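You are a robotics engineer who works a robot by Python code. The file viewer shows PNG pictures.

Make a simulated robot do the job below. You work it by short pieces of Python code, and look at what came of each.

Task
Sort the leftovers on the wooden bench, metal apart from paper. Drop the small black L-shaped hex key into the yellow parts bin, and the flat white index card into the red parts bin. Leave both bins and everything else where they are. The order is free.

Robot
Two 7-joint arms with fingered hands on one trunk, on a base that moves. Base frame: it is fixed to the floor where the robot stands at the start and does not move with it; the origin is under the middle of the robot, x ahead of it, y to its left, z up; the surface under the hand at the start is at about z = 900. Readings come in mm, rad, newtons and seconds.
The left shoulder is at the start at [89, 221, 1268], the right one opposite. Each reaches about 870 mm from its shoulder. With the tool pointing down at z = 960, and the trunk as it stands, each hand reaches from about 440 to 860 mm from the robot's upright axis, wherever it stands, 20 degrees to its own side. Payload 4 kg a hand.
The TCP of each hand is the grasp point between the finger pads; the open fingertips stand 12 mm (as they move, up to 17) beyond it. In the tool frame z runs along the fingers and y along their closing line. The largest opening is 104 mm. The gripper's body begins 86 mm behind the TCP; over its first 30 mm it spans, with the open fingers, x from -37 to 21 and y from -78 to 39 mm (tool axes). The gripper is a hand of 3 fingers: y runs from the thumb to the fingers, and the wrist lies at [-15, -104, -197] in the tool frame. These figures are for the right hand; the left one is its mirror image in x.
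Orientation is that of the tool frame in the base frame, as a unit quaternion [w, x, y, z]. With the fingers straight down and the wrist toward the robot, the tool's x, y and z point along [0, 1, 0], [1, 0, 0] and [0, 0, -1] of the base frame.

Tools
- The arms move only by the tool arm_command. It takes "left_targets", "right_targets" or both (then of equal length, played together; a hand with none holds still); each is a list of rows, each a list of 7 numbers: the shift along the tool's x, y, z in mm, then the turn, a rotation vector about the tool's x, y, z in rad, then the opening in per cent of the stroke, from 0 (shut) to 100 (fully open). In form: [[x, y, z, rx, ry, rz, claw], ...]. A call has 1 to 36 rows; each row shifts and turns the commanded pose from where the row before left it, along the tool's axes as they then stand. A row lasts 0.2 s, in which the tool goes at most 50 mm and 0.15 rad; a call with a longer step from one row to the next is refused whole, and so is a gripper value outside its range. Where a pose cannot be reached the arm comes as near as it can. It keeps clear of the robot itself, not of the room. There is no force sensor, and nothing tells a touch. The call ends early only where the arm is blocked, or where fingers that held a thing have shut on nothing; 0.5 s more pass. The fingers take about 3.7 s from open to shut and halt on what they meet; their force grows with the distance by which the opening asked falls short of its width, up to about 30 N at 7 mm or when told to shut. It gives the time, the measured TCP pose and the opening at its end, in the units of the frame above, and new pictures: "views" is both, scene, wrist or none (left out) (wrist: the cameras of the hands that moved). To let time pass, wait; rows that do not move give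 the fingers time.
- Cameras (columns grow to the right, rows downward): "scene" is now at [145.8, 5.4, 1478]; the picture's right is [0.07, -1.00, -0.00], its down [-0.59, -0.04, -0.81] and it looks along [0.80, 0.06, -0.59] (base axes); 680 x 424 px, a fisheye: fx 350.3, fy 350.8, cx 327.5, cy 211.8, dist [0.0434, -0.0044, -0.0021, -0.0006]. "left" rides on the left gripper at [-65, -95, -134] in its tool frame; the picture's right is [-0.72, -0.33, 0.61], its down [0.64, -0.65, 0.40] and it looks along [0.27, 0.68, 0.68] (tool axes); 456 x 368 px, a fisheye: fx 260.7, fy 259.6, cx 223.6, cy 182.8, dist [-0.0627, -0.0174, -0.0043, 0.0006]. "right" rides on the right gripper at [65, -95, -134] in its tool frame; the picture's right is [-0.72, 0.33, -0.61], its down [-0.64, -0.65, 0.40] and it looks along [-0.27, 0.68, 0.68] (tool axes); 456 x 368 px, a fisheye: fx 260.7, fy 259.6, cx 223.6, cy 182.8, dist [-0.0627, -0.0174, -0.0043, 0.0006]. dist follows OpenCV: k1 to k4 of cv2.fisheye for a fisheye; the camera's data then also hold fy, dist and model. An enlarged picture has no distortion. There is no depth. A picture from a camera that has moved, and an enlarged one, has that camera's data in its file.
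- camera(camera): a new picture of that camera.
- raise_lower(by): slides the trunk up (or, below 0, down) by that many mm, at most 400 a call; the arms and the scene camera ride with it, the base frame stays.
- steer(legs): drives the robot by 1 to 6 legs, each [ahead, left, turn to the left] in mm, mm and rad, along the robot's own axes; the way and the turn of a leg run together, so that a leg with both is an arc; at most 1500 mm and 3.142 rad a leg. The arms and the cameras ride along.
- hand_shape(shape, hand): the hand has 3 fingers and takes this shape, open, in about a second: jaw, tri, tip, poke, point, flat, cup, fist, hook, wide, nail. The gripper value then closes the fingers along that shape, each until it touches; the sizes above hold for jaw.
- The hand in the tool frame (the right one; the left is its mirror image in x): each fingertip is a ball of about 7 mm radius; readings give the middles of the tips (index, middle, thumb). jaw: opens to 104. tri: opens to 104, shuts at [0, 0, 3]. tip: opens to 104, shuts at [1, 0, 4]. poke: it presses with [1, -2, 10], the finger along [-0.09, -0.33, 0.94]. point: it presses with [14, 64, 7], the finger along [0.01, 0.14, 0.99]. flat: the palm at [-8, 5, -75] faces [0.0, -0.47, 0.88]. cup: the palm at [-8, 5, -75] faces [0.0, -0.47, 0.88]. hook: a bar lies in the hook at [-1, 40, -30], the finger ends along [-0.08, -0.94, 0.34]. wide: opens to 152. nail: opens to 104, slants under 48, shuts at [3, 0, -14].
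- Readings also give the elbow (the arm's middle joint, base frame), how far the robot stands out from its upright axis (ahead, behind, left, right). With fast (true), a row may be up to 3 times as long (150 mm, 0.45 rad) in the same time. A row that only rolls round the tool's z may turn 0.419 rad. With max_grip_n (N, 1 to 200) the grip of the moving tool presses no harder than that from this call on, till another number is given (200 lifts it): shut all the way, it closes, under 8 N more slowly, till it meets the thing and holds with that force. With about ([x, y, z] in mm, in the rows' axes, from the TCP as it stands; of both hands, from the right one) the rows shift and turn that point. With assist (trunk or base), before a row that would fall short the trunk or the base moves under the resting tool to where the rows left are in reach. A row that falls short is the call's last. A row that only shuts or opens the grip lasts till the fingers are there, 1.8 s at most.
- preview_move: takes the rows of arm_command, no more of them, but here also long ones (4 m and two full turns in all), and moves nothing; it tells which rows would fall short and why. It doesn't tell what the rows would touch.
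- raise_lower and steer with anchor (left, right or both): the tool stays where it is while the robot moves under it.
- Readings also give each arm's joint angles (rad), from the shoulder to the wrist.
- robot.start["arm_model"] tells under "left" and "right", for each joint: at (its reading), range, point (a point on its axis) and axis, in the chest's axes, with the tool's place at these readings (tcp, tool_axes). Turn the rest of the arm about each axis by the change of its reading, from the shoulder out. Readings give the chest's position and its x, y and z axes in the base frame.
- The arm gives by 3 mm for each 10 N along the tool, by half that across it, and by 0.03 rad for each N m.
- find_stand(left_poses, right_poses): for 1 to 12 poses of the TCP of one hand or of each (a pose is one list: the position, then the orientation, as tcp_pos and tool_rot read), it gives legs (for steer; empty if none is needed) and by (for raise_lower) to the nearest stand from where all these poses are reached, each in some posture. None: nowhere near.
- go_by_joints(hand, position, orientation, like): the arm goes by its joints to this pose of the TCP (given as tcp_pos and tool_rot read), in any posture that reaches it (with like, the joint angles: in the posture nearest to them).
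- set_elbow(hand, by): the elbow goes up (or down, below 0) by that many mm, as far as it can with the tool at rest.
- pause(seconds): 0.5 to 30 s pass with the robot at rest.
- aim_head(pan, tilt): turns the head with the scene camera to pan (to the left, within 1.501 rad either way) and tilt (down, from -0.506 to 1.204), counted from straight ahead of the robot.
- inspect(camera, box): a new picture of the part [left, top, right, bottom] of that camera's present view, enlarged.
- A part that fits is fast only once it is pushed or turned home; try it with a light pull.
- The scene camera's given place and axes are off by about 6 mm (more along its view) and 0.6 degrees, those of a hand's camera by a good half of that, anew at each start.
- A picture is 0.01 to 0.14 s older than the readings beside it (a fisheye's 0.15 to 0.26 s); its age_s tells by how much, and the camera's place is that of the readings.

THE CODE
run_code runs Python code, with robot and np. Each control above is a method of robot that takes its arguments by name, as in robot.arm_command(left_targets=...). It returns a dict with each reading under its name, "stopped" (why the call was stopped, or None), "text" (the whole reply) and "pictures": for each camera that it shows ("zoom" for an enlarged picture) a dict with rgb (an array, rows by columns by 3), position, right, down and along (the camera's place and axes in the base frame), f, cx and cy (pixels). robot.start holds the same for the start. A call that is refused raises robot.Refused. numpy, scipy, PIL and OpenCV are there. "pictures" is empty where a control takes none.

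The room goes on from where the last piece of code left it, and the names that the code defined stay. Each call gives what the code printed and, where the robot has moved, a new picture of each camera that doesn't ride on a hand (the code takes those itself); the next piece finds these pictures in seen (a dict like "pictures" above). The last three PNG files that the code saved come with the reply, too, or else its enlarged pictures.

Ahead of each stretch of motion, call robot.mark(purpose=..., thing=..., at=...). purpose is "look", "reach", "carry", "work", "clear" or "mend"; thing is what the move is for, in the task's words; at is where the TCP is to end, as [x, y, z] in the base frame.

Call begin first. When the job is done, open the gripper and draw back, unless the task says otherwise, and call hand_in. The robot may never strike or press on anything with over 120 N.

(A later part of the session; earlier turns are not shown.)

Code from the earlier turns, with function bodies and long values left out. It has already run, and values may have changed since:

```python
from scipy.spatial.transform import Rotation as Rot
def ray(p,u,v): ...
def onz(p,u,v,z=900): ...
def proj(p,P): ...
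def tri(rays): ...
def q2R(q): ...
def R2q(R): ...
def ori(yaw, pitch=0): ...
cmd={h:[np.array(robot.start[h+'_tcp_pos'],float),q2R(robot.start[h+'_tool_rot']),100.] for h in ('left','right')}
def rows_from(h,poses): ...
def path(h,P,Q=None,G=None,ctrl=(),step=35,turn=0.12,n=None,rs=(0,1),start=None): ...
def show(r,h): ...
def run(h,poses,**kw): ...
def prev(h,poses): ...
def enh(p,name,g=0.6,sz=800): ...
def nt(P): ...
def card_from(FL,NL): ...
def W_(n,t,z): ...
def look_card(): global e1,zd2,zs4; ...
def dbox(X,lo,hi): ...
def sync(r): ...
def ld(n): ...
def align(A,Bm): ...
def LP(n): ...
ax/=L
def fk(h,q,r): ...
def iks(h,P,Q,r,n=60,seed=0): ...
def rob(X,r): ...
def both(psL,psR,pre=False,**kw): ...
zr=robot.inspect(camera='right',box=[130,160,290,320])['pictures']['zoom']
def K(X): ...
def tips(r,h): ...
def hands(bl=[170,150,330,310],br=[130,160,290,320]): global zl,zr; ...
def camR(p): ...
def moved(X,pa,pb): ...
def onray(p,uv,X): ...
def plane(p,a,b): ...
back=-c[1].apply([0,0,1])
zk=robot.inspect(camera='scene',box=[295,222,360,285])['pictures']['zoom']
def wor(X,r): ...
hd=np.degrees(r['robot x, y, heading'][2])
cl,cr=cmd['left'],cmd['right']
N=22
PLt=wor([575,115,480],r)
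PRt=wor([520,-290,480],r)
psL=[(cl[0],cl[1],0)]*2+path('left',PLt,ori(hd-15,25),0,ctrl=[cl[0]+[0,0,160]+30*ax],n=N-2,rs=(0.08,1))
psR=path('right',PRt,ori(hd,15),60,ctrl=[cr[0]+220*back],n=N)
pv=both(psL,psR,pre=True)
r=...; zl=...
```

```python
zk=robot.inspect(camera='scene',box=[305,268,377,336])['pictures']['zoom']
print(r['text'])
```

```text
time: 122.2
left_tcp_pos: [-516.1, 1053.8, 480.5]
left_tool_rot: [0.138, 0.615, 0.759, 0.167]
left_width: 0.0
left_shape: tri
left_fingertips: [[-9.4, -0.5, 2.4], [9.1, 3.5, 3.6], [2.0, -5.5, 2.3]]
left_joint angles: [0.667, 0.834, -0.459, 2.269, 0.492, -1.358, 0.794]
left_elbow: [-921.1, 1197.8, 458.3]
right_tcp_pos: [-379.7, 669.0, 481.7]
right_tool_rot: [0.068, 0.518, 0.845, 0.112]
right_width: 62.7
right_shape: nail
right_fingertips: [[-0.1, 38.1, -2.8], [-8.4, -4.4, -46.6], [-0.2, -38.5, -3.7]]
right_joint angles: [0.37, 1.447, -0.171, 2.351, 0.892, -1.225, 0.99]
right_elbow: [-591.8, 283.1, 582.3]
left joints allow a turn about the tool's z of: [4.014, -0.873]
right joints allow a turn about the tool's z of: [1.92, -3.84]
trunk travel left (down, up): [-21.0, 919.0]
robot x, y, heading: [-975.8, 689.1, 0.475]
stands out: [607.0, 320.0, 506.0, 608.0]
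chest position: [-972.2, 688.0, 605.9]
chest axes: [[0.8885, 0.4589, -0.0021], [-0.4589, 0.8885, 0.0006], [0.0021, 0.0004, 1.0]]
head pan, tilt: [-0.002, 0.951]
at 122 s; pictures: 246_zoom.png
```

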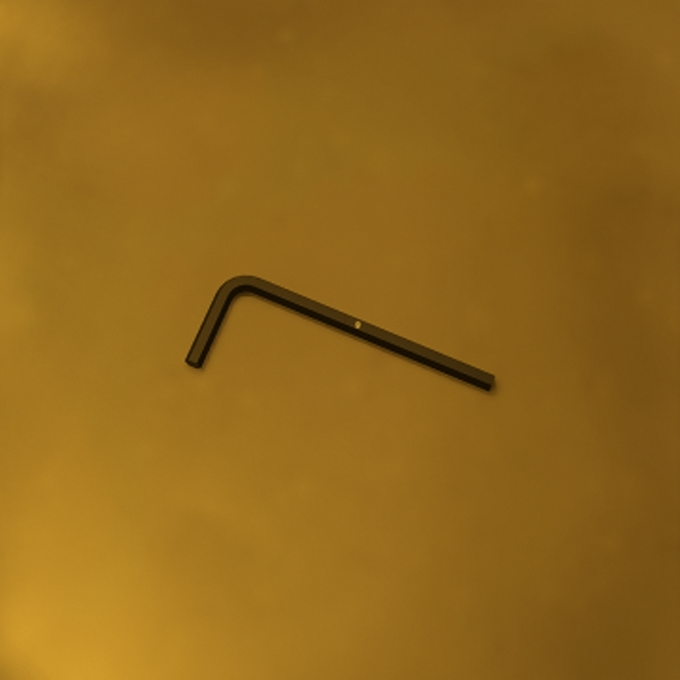

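```python
kE=onz(zk,492,383,2.5); kB=onz(zk,231,277,2.5); kM=onz(zk,358,324,5)
ax=(kE-kB); L=np.linalg.norm(ax); ax/=L
yawk=np.degrees(np.arctan2(ax[1],ax[0]))+90
fw=np.array([np.cos(np.radians(yawk)),np.sin(np.radians(yawk)),0])
kG=kM-11.5*ax; print(L,yawk,yawk-hd,rob(kG,r),kG)
QL=ori(yawk,2.5); PLh=kG-3*ax+5*fw; PLh[2]=20
Hk=wor([590,-10,130],r); yH=hd+5
QLH=ori(yH,-30); QRH=ori(yH,60); axH=-QRH.apply([1,0,0])
kpL=np.array([-3,-2.5,-7.5]); PLH=Hk-QLH.apply(kpL); PRH=Hk+35*axH-QRH.apply([0,0,3.5])
PRw=PRH+150*axH-QRH.apply([0,0,30])
N=22
psL=path('left',PLh,QL,16,ctrl=[PLh+[0,0,200]],n=N,start=(cmd['left'][0],cmd['left'][1],100))
psR=path('right',PRw,QRH,22,n=N,start=(cmd['right'][0],cmd['right'][1],100))
pv=both(psL+[(PLh-[0,0,27],QL,16),(PLH,QLH,0),(PLH,QLH,0),(PLH,QLH,0)],psR+[psR[-1]]*2+[(PRH-QRH.apply([0,0,30]),QRH,22),(PRH,QRH,22)],pre=True)
```

```text
91.28546482114425 4.222429360967169 -22.99306590774693 [436.677 -30.155   5.   ] [-573.676  861.992    5.   ]
every row is in reach
left fingertips at the last pose, as now bent (base frame): [[-447.0, 943.0, 121.0], [-454.0, 960.0, 118.0], [-457.0, 950.0, 124.0]]
right fingertips at the last pose, as now bent (base frame): [[-416.0, 928.0, 167.0], [-462.0, 890.0, 153.0], [-449.0, 907.0, 101.0]]
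at 122 s; pictures: scene
```

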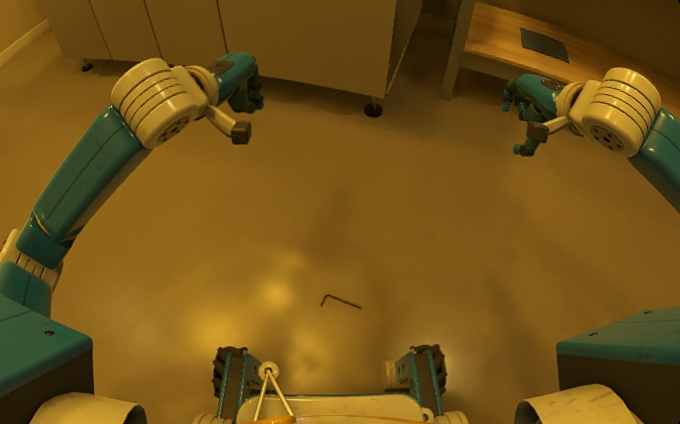

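```python
robot.mark(purpose='mend',thing='hex key',at=list(map(float,kG)))
robot.hand_shape(shape='nail',hand='left'); robot.hand_shape(shape='tri',hand='right')
r=both(psL,psR,max_grip_n=30)
zl=robot.inspect(camera='left',box=[166,160,326,320])['pictures']['zoom']; enh(zl,'b.png',0.7,912)
zk=robot.inspect(camera='scene',box=[305,258,387,336])['pictures']['zoom']; enh(zk,'d.png',0.7,680)
```

```text
stopped None t 129.5
left_tcp_pos [-569.4, 864.6, 20.9]
left_tool_rot [0.015, 0.682, 0.731, 0.014]
left_width 16.6
left_fingertips [[-2.5, 15.1, -14.2], [9.8, -4.1, -47.5], [-1.8, -16.1, -15.3]]
left_joint angles [0.41, 0.365, -1.23, 1.485, -0.105, -0.862, 1.086]
left_elbow [-919.8, 1056.0, 329.5]
cmd [-568.91   865.352   20.   ] [0.015 0.68  0.733 0.016] rot err [ 0.003 -0.003  0.004] chest [-972.4, 687.9, 606.2]
stopped None t 129.5
right_tcp_pos [-371.9, 779.4, 147.7]
right_tool_rot [0.242, 0.416, 0.759, 0.438]
right_width 23.0
right_fingertips [[9.5, 18.5, 3.9], [-9.4, 17.8, 4.3], [-0.6, -17.6, 2.9]]
right_joint angles [0.012, 0.447, -0.597, 1.379, -2.077, -0.656, 2.541]
right_elbow [-724.7, 424.5, 308.9]
cmd [-372.465  778.051  146.75 ] [0.242 0.418 0.758 0.438] rot err [-0.001  0.002 -0.005] chest [-972.4, 687.9, 606.2]
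at 129 s; pictures: scene, b.png, d.png
```

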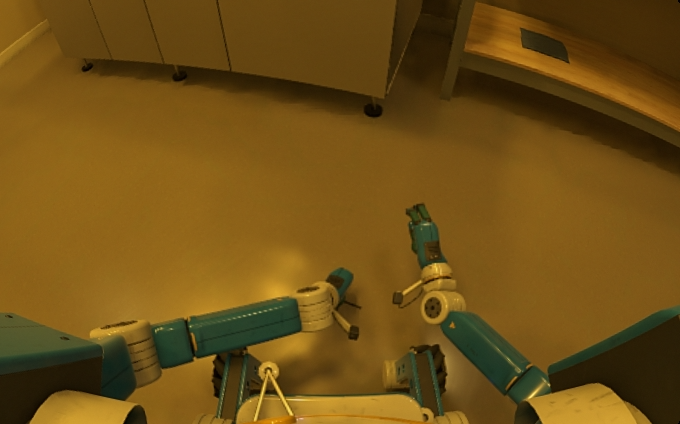

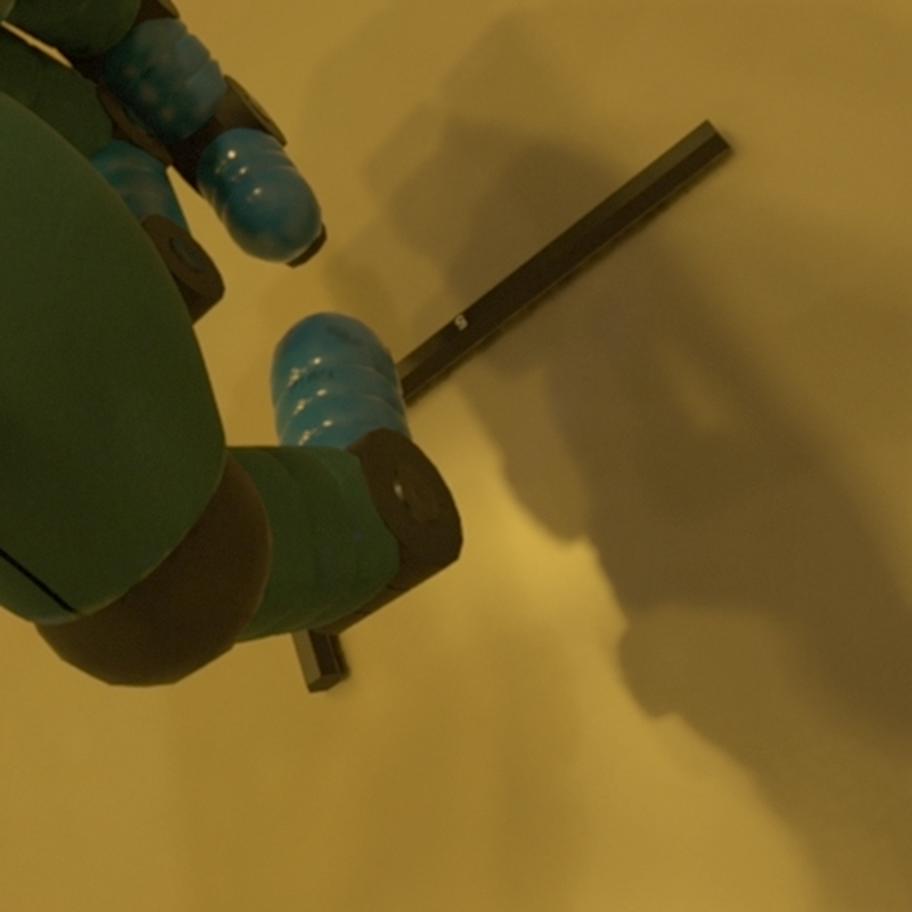

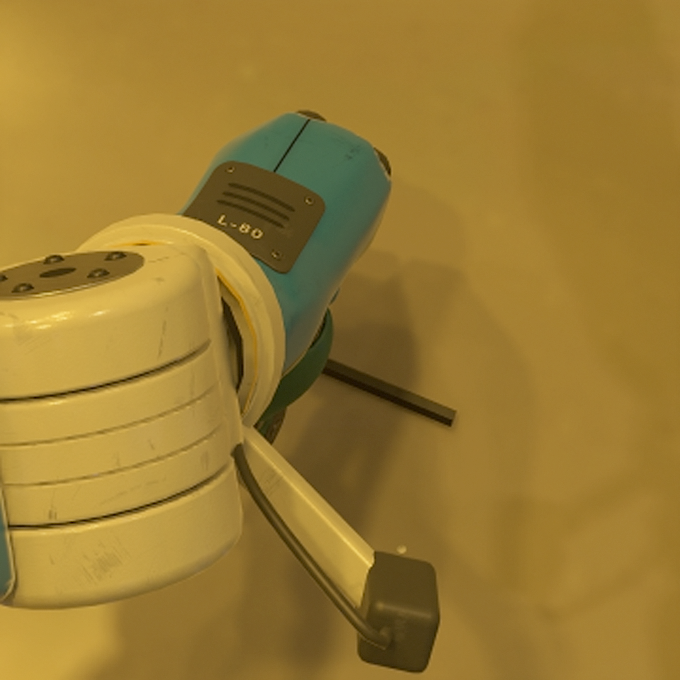

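```python
tp=tips(r,'left'); bi=onray(zl,(275/2,217/2),tp[0]); bt=onray(zl,(332/2,372/2),tp[2]); print(K(tp[0]),K(tp[2]),K(bi),K(bt),K((bi+bt)/2))
for z in (3,5,7,9,11):
    m=onz(zl,461/2,323/2,z); e=onz(zl,721/2,135/2,z-2.5); print(z,K(m),K(e),np.linalg.norm((m-e)[:2]))
p30=LP('030_zoom'); p24=LP('024_zoom')
print('first try', onz(p30,128,372,907)-p30['position'], onray(p24,(132,189),np.array([457.969,-124.044,908.608])))
```

```text
[18.951  0.236 35.713] [-12.264  -0.601  35.533] [20.286  1.191 36.568] [-8.211  1.043 37.796] [ 6.038  1.117 37.182]
3 [10.286  6.669  3.   ] [ 9.428 54.102  0.5  ] 47.44047255205746
5 [8.859 7.39  5.   ] [ 8.036 54.186  2.5  ] 46.80314696872237
7 [7.432 8.111 7.   ] [ 6.644 54.27   4.5  ] 46.16583328720534
9 [6.005 8.831 9.   ] [ 5.252 54.354  6.5  ] 45.528532007315434
11 [ 4.578  9.552 11.   ] [ 3.86  54.438  8.5  ] 44.891243657234035
first try [  86.708  -81.079 -120.4  ] [ 455.891 -127.341  910.024]
at 129 s; pictures: none, as the robot has not moved
```

```python
zl_h=zl
PLg=PLh+3.0*fw-4.3*ax; PLg[2]=-6.5
ps=path('left',PLg,QL,16,ctrl=[PLg+[0,0,14]],n=6)
r=run('left',ps)
zl=robot.inspect(camera='left',box=[166,140,326,300])['pictures']['zoom']; enh(zl,'b.png',0.7,912)
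zl5=robot.inspect(camera='left',box=[195,180,255,240])['pictures']['zoom']; enh(zl5,'c.png',1,456)
```

```text
stopped None t 131.2
left_tcp_pos [-566.7, 869.7, -7.0]
left_tool_rot [0.015, 0.682, 0.731, 0.014]
left_width 16.7
left_fingertips [[-2.4, 15.7, -12.6], [9.8, -4.1, -47.5], [-1.5, -16.9, -15.3]]
left_joint angles [0.469, 0.353, -1.323, 1.375, -0.124, -0.791, 1.21]
left_elbow [-903.5, 1057.2, 332.5]
cmd [-566.235  869.862   -6.5  ] [0.015 0.68  0.733 0.016] rot err [ 0.003 -0.003  0.004] chest [-972.6, 688.0, 604.1]
at 131 s; pictures: scene, b.png, c.png
```

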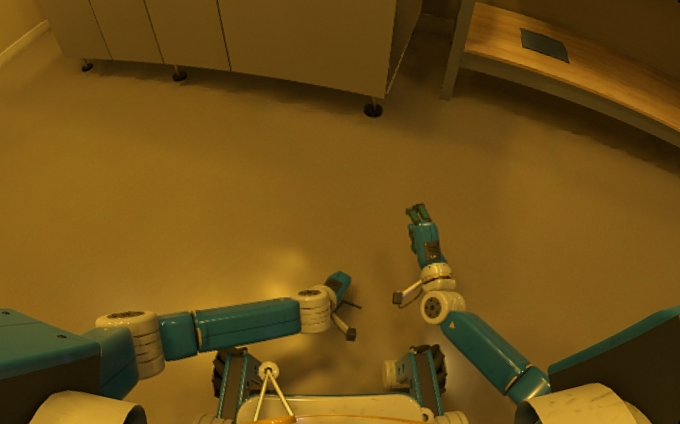

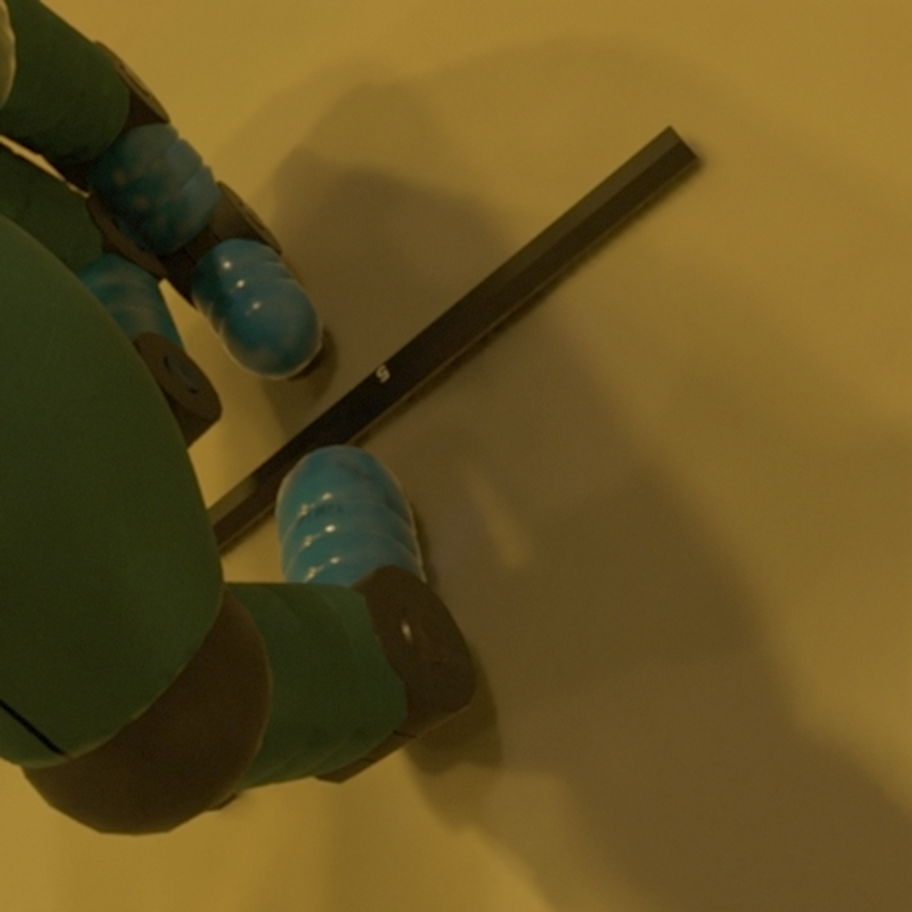

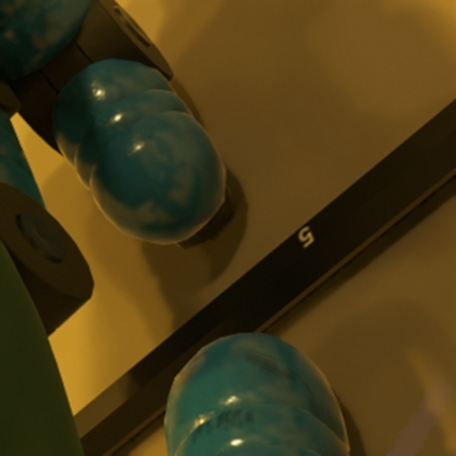

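```python
PLg=PLg+0.7*ax+0.7*fw; PLg[2]=-8.6
r=run('left',[(PLg,QL,16),(PLg,QL,16),(PLg,QL,0)],max_grip_n=2)
zl=robot.inspect(camera='left',box=[166,140,326,300])['pictures']['zoom']; enh(zl,'a.png',0.7,912); zl_g=zl
if r['left_width']>0.5:
    r=run('left',[(PLg+[0,0,5],QL,0),(PLg+[0,0,12],QL,0),(PLg+[0,0,18],QL,0)])
    zl=robot.inspect(camera='left',box=[166,140,326,300])['pictures']['zoom']; enh(zl,'b.png',0.7,912)
```

```text
stopped None t 133.0
left_tcp_pos [-566.4, 869.7, -7.7]
left_tool_rot [0.015, 0.682, 0.731, 0.014]
left_width 2.0
left_fingertips [[-4.3, 5.9, -14.5], [9.3, -3.4, -50.9], [-1.2, -10.4, -16.5]]
left_joint angles [0.469, 0.347, -1.323, 1.367, -0.124, -0.787, 1.208]
left_elbow [-903.9, 1059.5, 332.3]
cmd [-565.485  869.215   -8.6  ] [0.015 0.68  0.733 0.016] rot err [ 0.003 -0.003  0.004] chest [-972.8, 687.9, 604.2]
stopped None t 134.0
left_tcp_pos [-566.9, 869.7, 9.7]
left_tool_rot [0.015, 0.682, 0.731, 0.014]
left_width 0.0
left_fingertips [[-3.8, 4.7, -13.0], [9.0, -3.3, -50.9], [-2.0, -10.2, -15.4]]
left_joint angles [0.476, 0.375, -1.314, 1.442, -0.098, -0.836, 1.185]
left_elbow [-906.8, 1063.0, 333.8]
cmd [-565.485  869.215    9.4  ] [0.015 0.68  0.733 0.016] rot err [ 0.003 -0.003  0.004] chest [-972.6, 688.0, 604.2]
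at 134 s; pictures: scene, a.png, b.png
```

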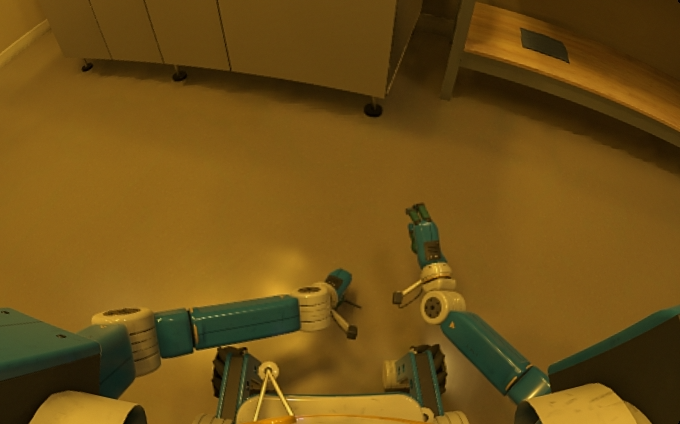

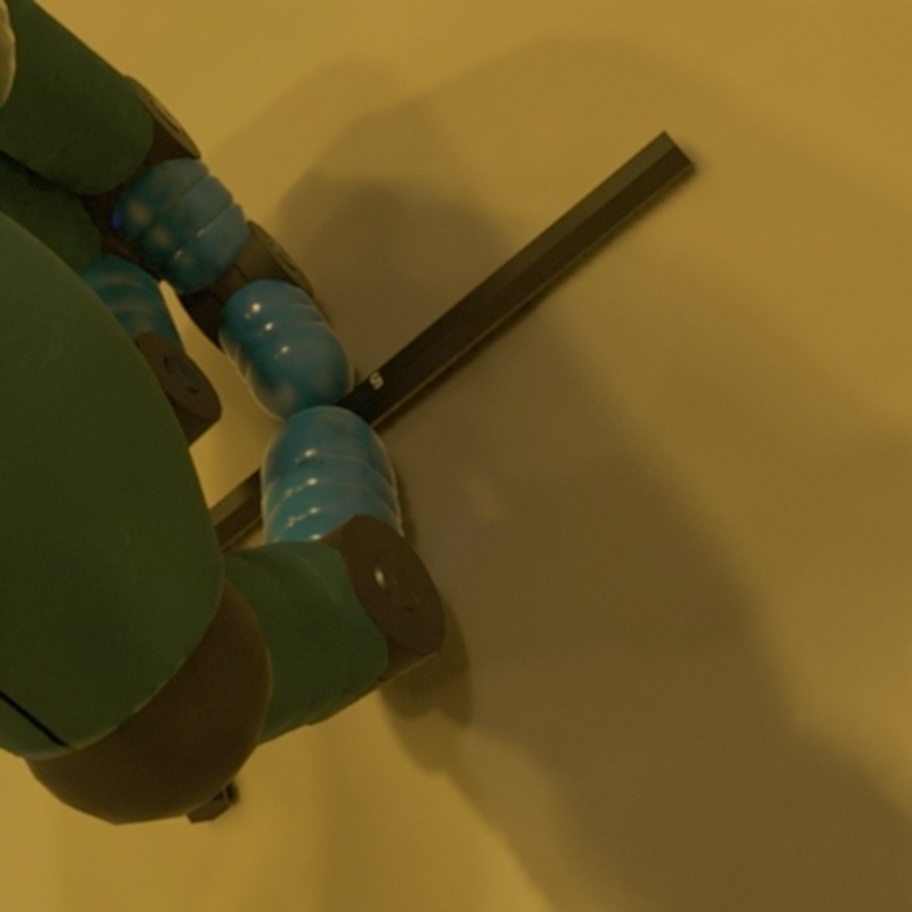

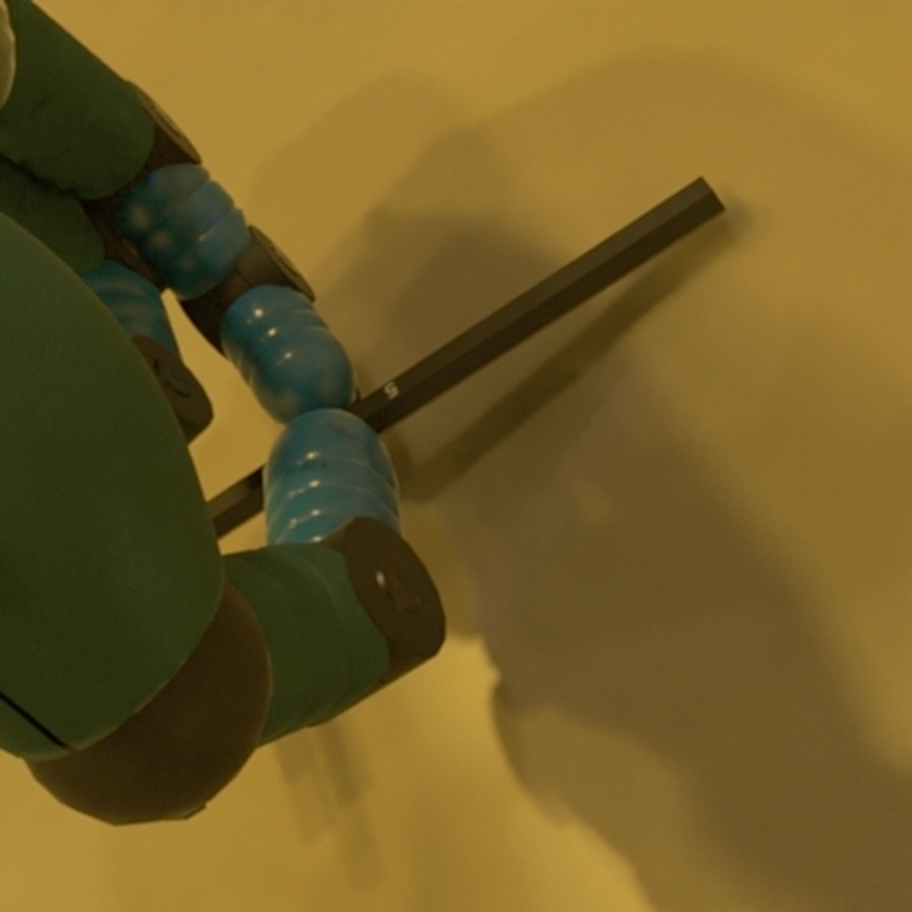

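```python
QLH=ori(yH,-30)*Rot.from_rotvec([0,np.radians(-8),0])
print('free end dir (z should be up a bit)',QLH.apply([-1,0,0]))
PLH=Hk-QLH.apply(kpL)
N=13
psL=path('left',PLH,QLH,0,n=N)
psR=path('right',PRH-QRH.apply([0,0,30]),QRH,20,n=N)
pv=both(psL,psR,pre=True)
if 'every row is in reach' in pv['text'] and QLH.apply([-1,0,0])[2]>0:
    r=both(psL,psR)
    hands(bl=[166,140,326,300],br=[130,130,290,290])
    zk=robot.inspect(camera='scene',box=[285,175,375,265])['pictures']['zoom']; enh(zk,'d.png',0.7,680)
```

```text
free end dir (z should be up a bit) [ 0.587 -0.801  0.121]
every row is in reach
left fingertips at the last pose, as now bent (base frame): [[-439.0, 954.0, 132.0], [-441.0, 975.0, 168.0], [-452.0, 949.0, 141.0]]
right fingertips at the last pose, as now bent (base frame): [[-445.0, 919.0, 161.0], [-436.0, 905.0, 161.0], [-458.0, 902.0, 130.0]]
stopped None t 138.4
left_tcp_pos [-449.9, 949.1, 123.0]
left_tool_rot [-0.067, 0.45, 0.853, -0.258]
left_width 0.0
left_fingertips [[-3.8, 4.7, -13.0], [9.0, -3.3, -50.9], [-2.0, -10.2, -15.4]]
left_joint angles [0.908, 0.23, -0.977, 0.932, 0.867, -1.21, 0.934]
left_elbow [-771.4, 1052.3, 426.4]
cmd [-449.058  950.73   121.956] [-0.066  0.45   0.852 -0.259] rot err [-0.     0.003 -0.001] chest [-972.2, 688.3, 604.6]
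stopped None t 138.4
right_tcp_pos [-450.9, 906.4, 146.7]
right_tool_rot [0.242, 0.417, 0.759, 0.437]
right_width 23.2
right_fingertips [[7.8, 18.5, 4.1], [-9.4, 17.8, 4.3], [-0.4, -18.8, 2.5]]
right_joint angles [0.508, 0.433, -1.447, 1.323, -1.271, -1.279, 2.199]
right_elbow [-614.8, 513.9, 343.8]
cmd [-452.431  904.959  146.75 ] [0.242 0.418 0.758 0.438] rot err [ 0.001  0.    -0.004] chest [-972.2, 688.3, 604.6]
at 138 s; pictures: scene, b.png, c.png, d.png
```

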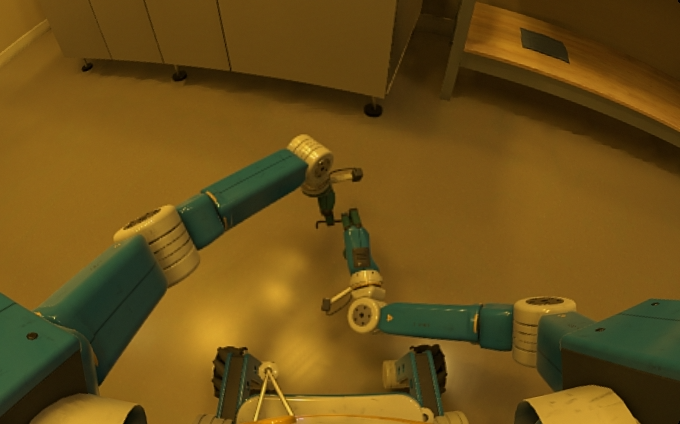

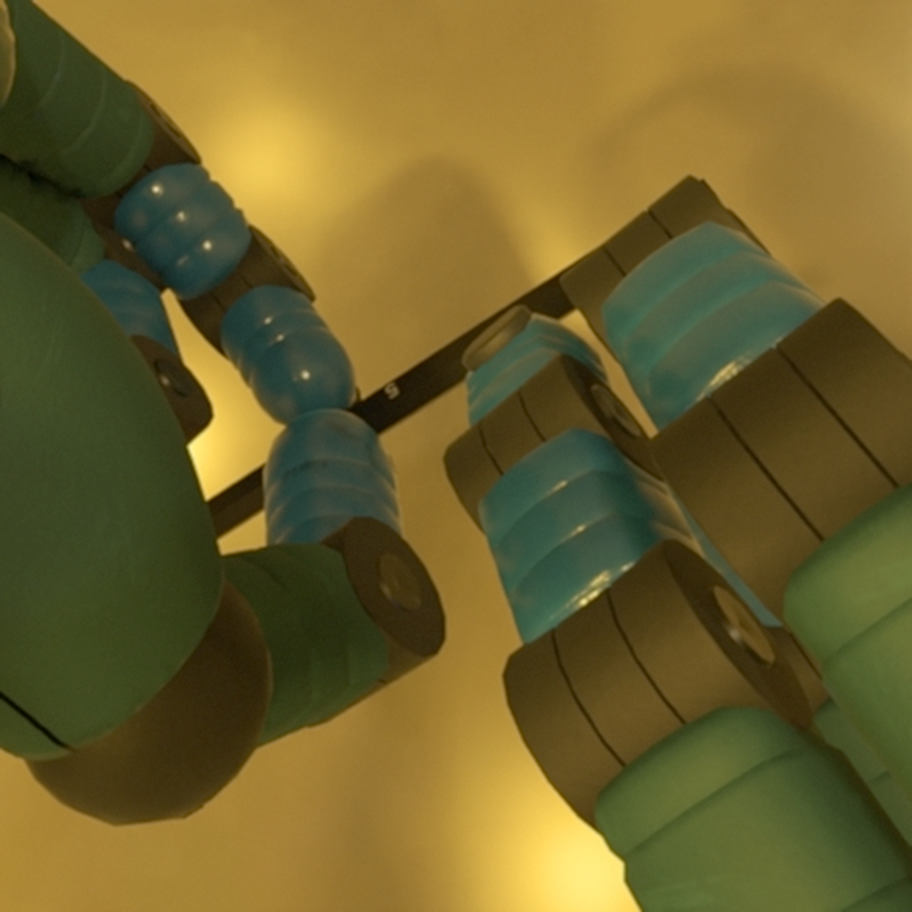

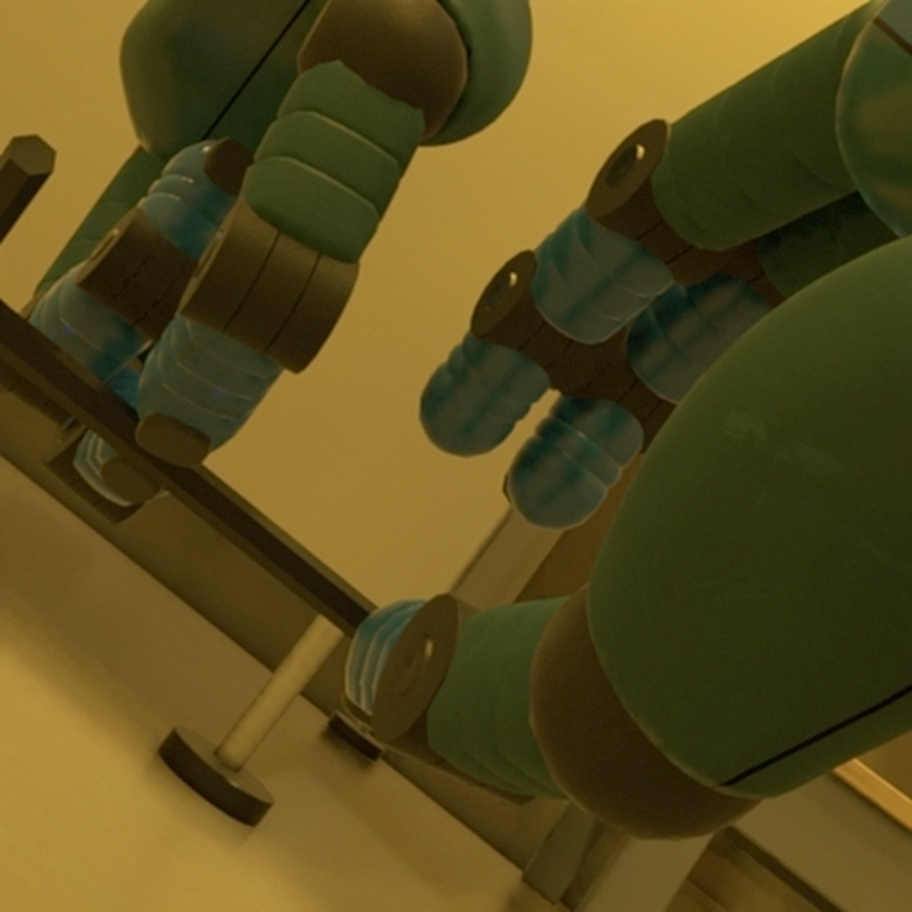

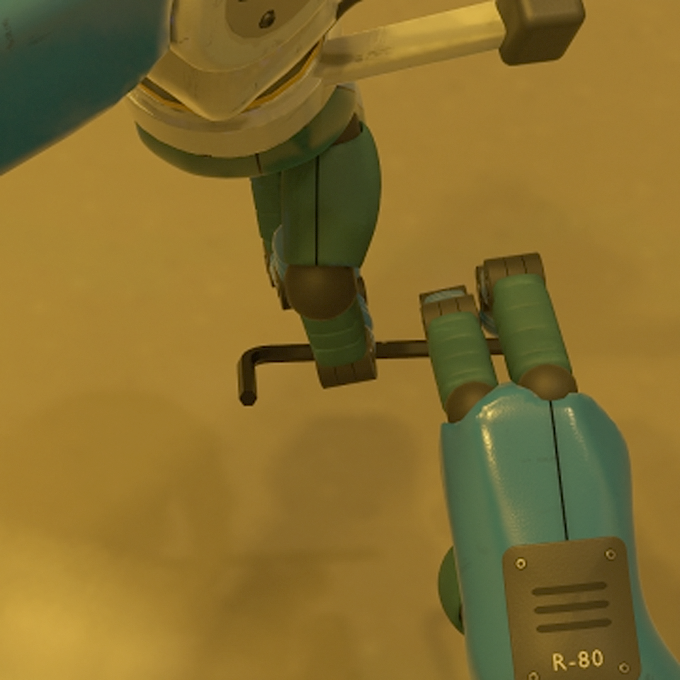

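```python
PRm=np.array(r['right_tcp_pos']); QRm=q2R(r['right_tool_rot'])
def TR(X): return QRm.inv().apply(X-PRm)
def keyline(a,b,c,d):
    n1,c1=plane(zl,a,b); n2,c2=plane(zr,c,d); dd=np.cross(n1,n2); dd/=np.linalg.norm(dd); xr=QRm.apply([1,0,0])
    X=np.linalg.solve(np.array([n1,n2,xr]),[c1,c2,xr@PRm]); print('key at x=0',TR(X),'dir',QRm.inv().apply(dd),np.degrees(np.arccos(abs(n1@n2)))); return X,dd
keyline((213,517),(565,293),(0,329),(360,623))
for n,l_,q_ in [('Lth',(330,472),(198,400)),('Ridx',(537,384),(468,405)),('Lidx',(303,372),(122,455))]:
    X,e=tri([ray(zr,q_[0]/2,q_[1]/2),ray(zl,l_[0]/2,l_[1]/2)]); print(n,TR(X),e)
print([TR(t) for t in tips(r,'left')])
```

```text
key at x=0 [-0.    -1.224 34.376] dir [-0.999 -0.046 -0.013] 84.09599046464767
Lth [35.98   6.284 27.374] [np.float64(3.288113561158104), np.float64(3.288113561157895)]
Ridx [ 5.629 24.014 10.187] [np.float64(3.0430734275988223), np.float64(3.0430734275987876)]
Lidx [36.496  2.336 46.299] [np.float64(4.384699937540736), np.float64(4.384699937540675)]
[array([33.578,  4.826, 37.004]), array([51.299, 40.68 , 28.96 ]), array([35.672,  6.952, 22.101])]
at 138 s; pictures: none, as the robot has not moved
```

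```python
c=cmd['right']; PRg=c[0]+QRH.apply([1,-3,27])
r=run('right',path('right',PRg,QRH,14,n=5))
hands(bl=[186,140,326,280],br=[150,170,260,280])
zk=robot.inspect(camera='scene',box=[305,190,370,255])['pictures']['zoom']; enh(zk,'d.png',0.7,680)
```

```text
stopped None t 140.0
right_tcp_pos [-433.1, 920.4, 131.8]
right_tool_rot [0.242, 0.417, 0.759, 0.437]
right_width 12.8
right_fingertips [[8.0, 13.9, 3.7], [-9.7, 14.9, 4.1], [0.4, -14.7, 2.9]]
right_joint angles [0.532, 0.367, -1.44, 1.175, -1.281, -1.243, 2.276]
right_elbow [-618.8, 536.6, 341.5]
cmd [-434.45   917.47   130.652] [0.242 0.418 0.758 0.438] rot err [ 0.001  0.    -0.004] chest [-971.6, 689.0, 603.4]
at 140 s; pictures: scene, b.png, c.png, d.png
```

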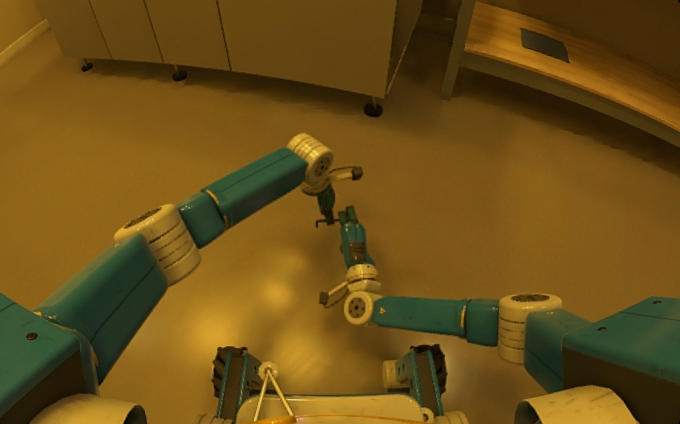

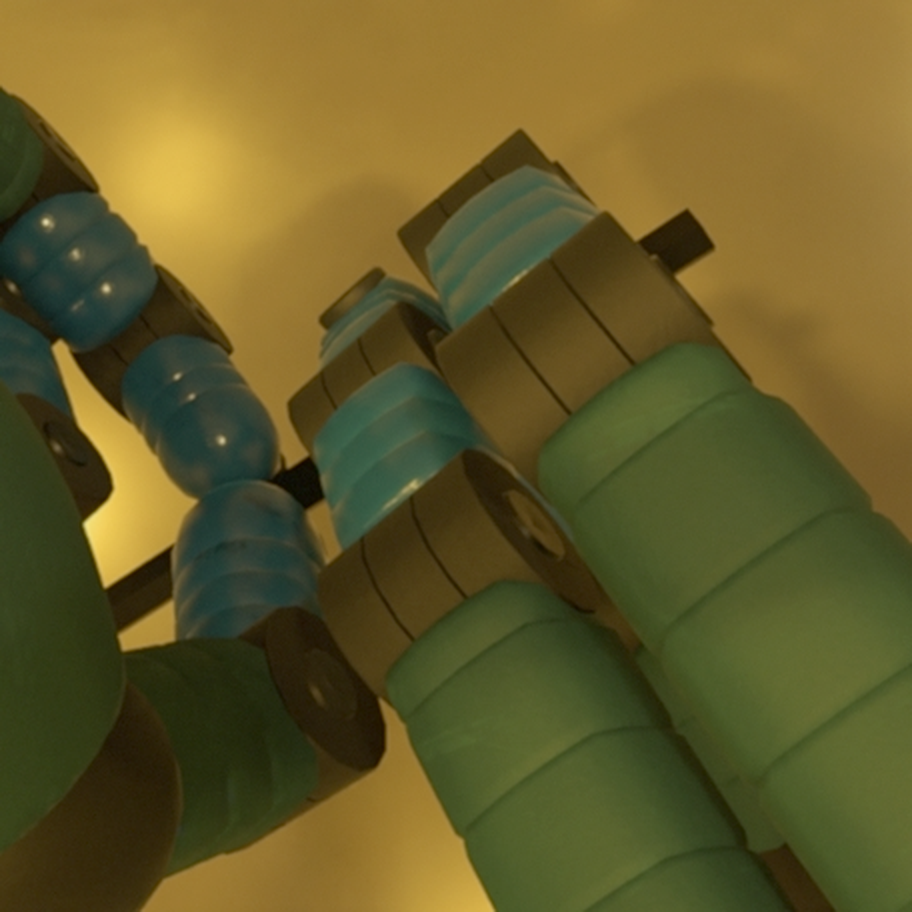

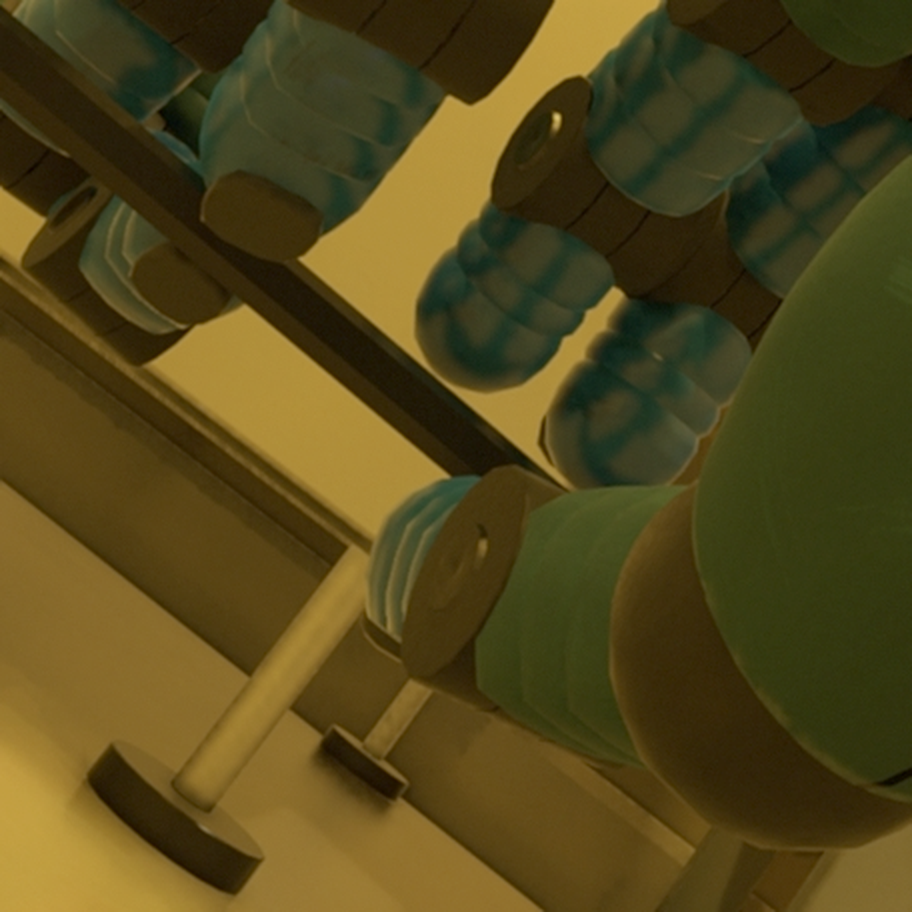

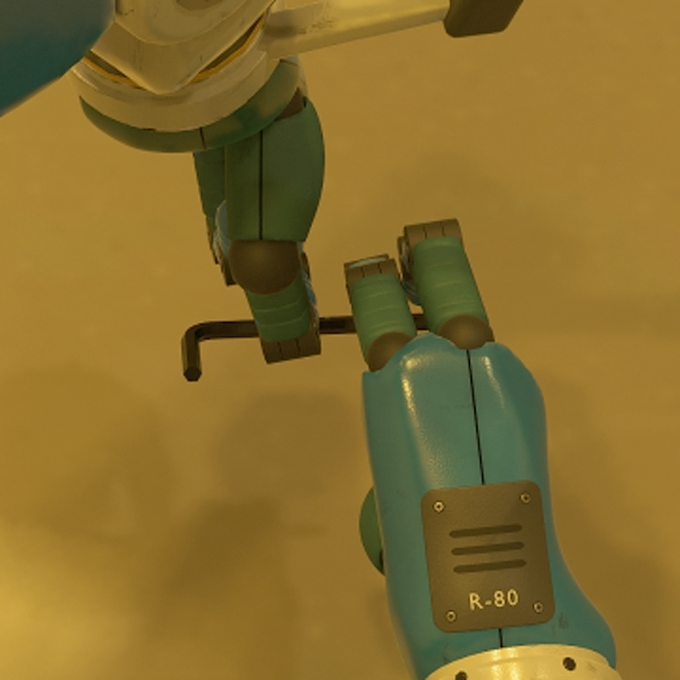

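```python
PRm=np.array(r['right_tcp_pos']); QRm=q2R(r['right_tool_rot'])
X0,dd=keyline((112,610),(703,228),(0,45),(480,452))
for n,l_,q_ in [('Lth',(246,553),(290,165)),('Ridx',(386,348),(489,318)),('Lidx',(217,440),(178,272))]:
    X,e=tri([ray(zr,q_[0]/2,q_[1]/2),ray(zl,l_[0]/2,l_[1]/2)]); print(n,TR(X),e, 'radius px',14*zl['f']/((X-zl['position'])@zl['along']))
print([TR(t) for t in tips(r,'left')])
print([proj(zl,t)*2 for t in tips(r,'right')],[proj(zl,t)*2 for t in tips(r,'left')],[proj(zr,t)*2 for t in tips(r,'right')],[proj(zr,t)*2 for t in tips(r,'left')])
```

```text
key at x=0 [-0.     1.681  6.444] dir [-0.999 -0.038 -0.01 ] 89.58612610632692
Lth [33.72   7.866  0.531] [np.float64(2.5457129359557964), np.float64(2.545712935955698)] radius px 66.50107238659133
Ridx [ 8.404 14.502  7.168] [np.float64(2.1298491164650746), np.float64(2.129849116465223)] radius px 68.51178381167298
Lidx [33.096  3.968 18.498] [np.float64(2.6302770530243955), np.float64(2.630277053024324)] radius px 60.77323761029373
[array([31.456,  5.501, 11.147]), array([49.102, 41.366,  2.987]), array([33.56 ,  7.576, -3.762])]
[array([385.309, 378.608]), array([525.176, 269.22 ]), array([555.02 , 455.292])] [array([220.87 , 484.395]), array([-104.19 ,  507.508]), array([240.113, 596.258])] [array([526.431, 329.749]), array([661.722, 434.918]), array([477.108, 628.927])] [array([255.019, 266.614]), array([ 322.548, -135.732]), array([332.112, 173.775])]
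at 140 s; pictures: none, as the robot has not moved
```

```python
c=cmd['right']; PRg=c[0]+QRH.apply([0,1.5,0])
r=run('right',[(PRg,QRH,14),(PRg,QRH,0)],max_grip_n=6); show(r,'left')
hands(bl=[186,140,326,280],br=[150,170,260,280])
```

```text
stopped None t 141.2
right_tcp_pos [-432.7, 919.8, 132.5]
right_tool_rot [0.242, 0.417, 0.759, 0.437]
right_width 1.1
right_fingertips [[8.3, 7.6, 4.2], [-9.8, 8.2, 4.0], [0.6, -7.8, 2.4]]
right_joint angles [0.534, 0.368, -1.438, 1.18, -1.281, -1.243, 2.272]
right_elbow [-618.4, 539.3, 344.3]
cmd [-433.815  917.87   131.951] [0.242 0.418 0.758 0.438] rot err [ 0.001  0.    -0.004] chest [-971.6, 689.0, 603.4]
stopped None t 141.2
left_tcp_pos [-449.6, 949.5, 121.7]
left_tool_rot [-0.067, 0.451, 0.853, -0.256]
left_width 0.0
left_fingertips [[-3.8, 4.7, -13.0], [9.0, -3.3, -50.9], [-2.0, -10.2, -15.4]]
left_joint angles [0.906, 0.23, -0.977, 0.932, 0.866, -1.208, 0.934]
left_elbow [-771.4, 1052.3, 426.4]
cmd [-449.058  950.73   121.956] [-0.066  0.45   0.852 -0.259] rot err [-0.004  0.005  0.001] chest [-971.6, 689.0, 603.4]
at 141 s; pictures: scene, b.png, c.png
```

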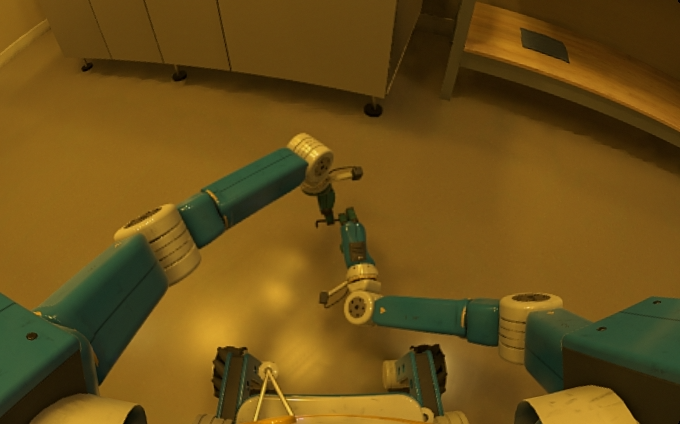

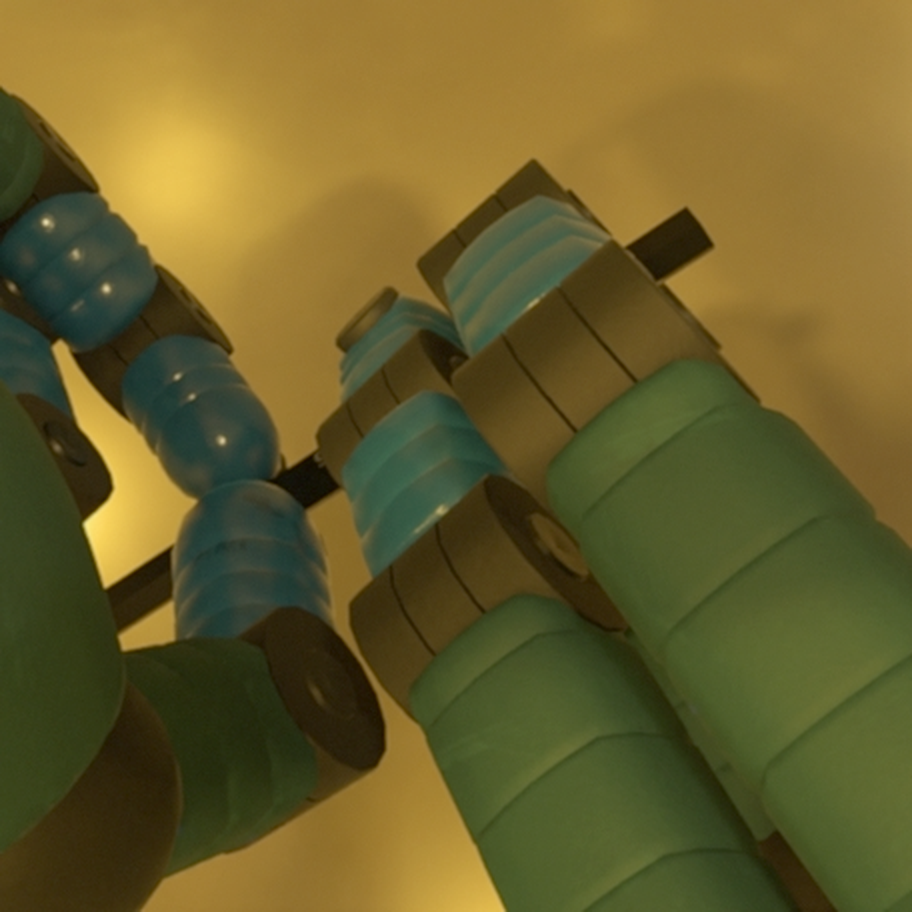

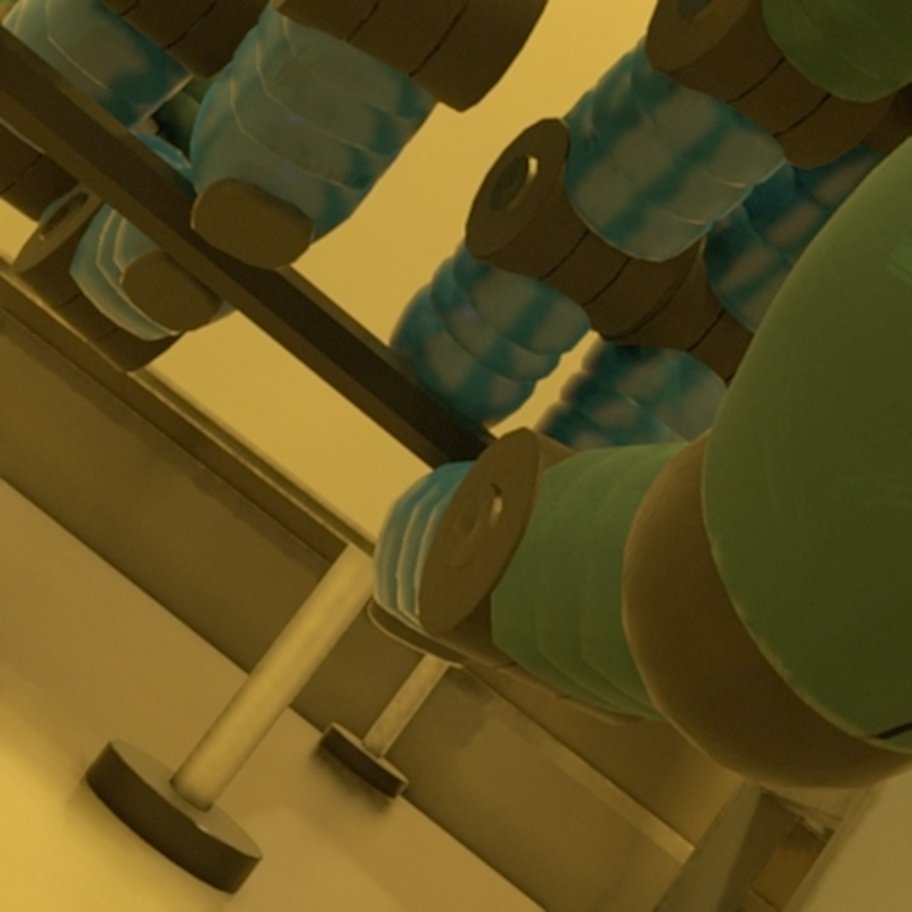

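```python
c=cmd['left']; back=-c[1].apply([0,0,1]); side=c[1].apply([1,0,0])
r=run('left',[(c[0],c[1],12),(c[0]+6*back,c[1],16),(c[0]+18*back+3*side,c[1],20),(c[0]+32*back+12*side,c[1],24),(c[0]+42*back+25*side,c[1],28)]); show(r,'right')
zr=robot.inspect(camera='right',box=[100,130,260,290])['pictures']['zoom']; enh(zr,'a.png',0.7,912); zr_a=zr
r=robot.pause(seconds=3); show(r,'right')
hands(bl=[186,110,366,290],br=[100,130,260,290])
```

```text
stopped None t 143.3
left_tcp_pos [-451.6, 987.1, 156.2]
left_tool_rot [-0.067, 0.451, 0.853, -0.256]
left_width 28.8
left_fingertips [[-2.3, 22.2, -14.2], [9.5, -4.2, -46.6], [-2.1, -22.7, -14.4]]
left_joint angles [0.918, 0.325, -0.932, 1.021, 0.904, -1.276, 0.899]
left_elbow [-781.1, 1082.6, 437.2]
cmd [-449.25   986.78   154.962] [-0.066  0.45   0.852 -0.259] rot err [-0.004  0.005  0.001] chest [-971.7, 689.1, 603.4]
stopped None t 143.3
right_tcp_pos [-432.4, 919.7, 132.9]
right_tool_rot [0.243, 0.416, 0.759, 0.437]
right_width 1.1
right_fingertips [[7.8, 9.1, 4.3], [-8.9, 6.3, 3.9], [0.6, -7.8, 2.4]]
right_joint angles [0.534, 0.37, -1.438, 1.18, -1.279, -1.243, 2.272]
right_elbow [-617.1, 536.8, 344.3]
cmd [-433.815  917.87   131.951] [0.242 0.418 0.758 0.438] rot err [-0.001 -0.    -0.006] chest [-971.7, 689.1, 603.4]
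stopped None t 146.3
right_tcp_pos [-432.5, 919.7, 132.9]
right_tool_rot [0.243, 0.416, 0.759, 0.437]
right_width 1.1
right_fingertips [[7.8, 9.1, 4.3], [-8.9, 6.3, 3.9], [0.6, -7.8, 2.4]]
right_joint angles [0.534, 0.37, -1.438, 1.182, -1.279, -1.243, 2.271]
right_elbow [-617.1, 536.8, 344.3]
cmd [-433.815  917.87   131.951] [0.242 0.418 0.758 0.438] rot err [-0.001 -0.    -0.006] chest [-971.7, 689.1, 603.4]
at 146 s; pictures: scene, a.png, b.png, c.png
```

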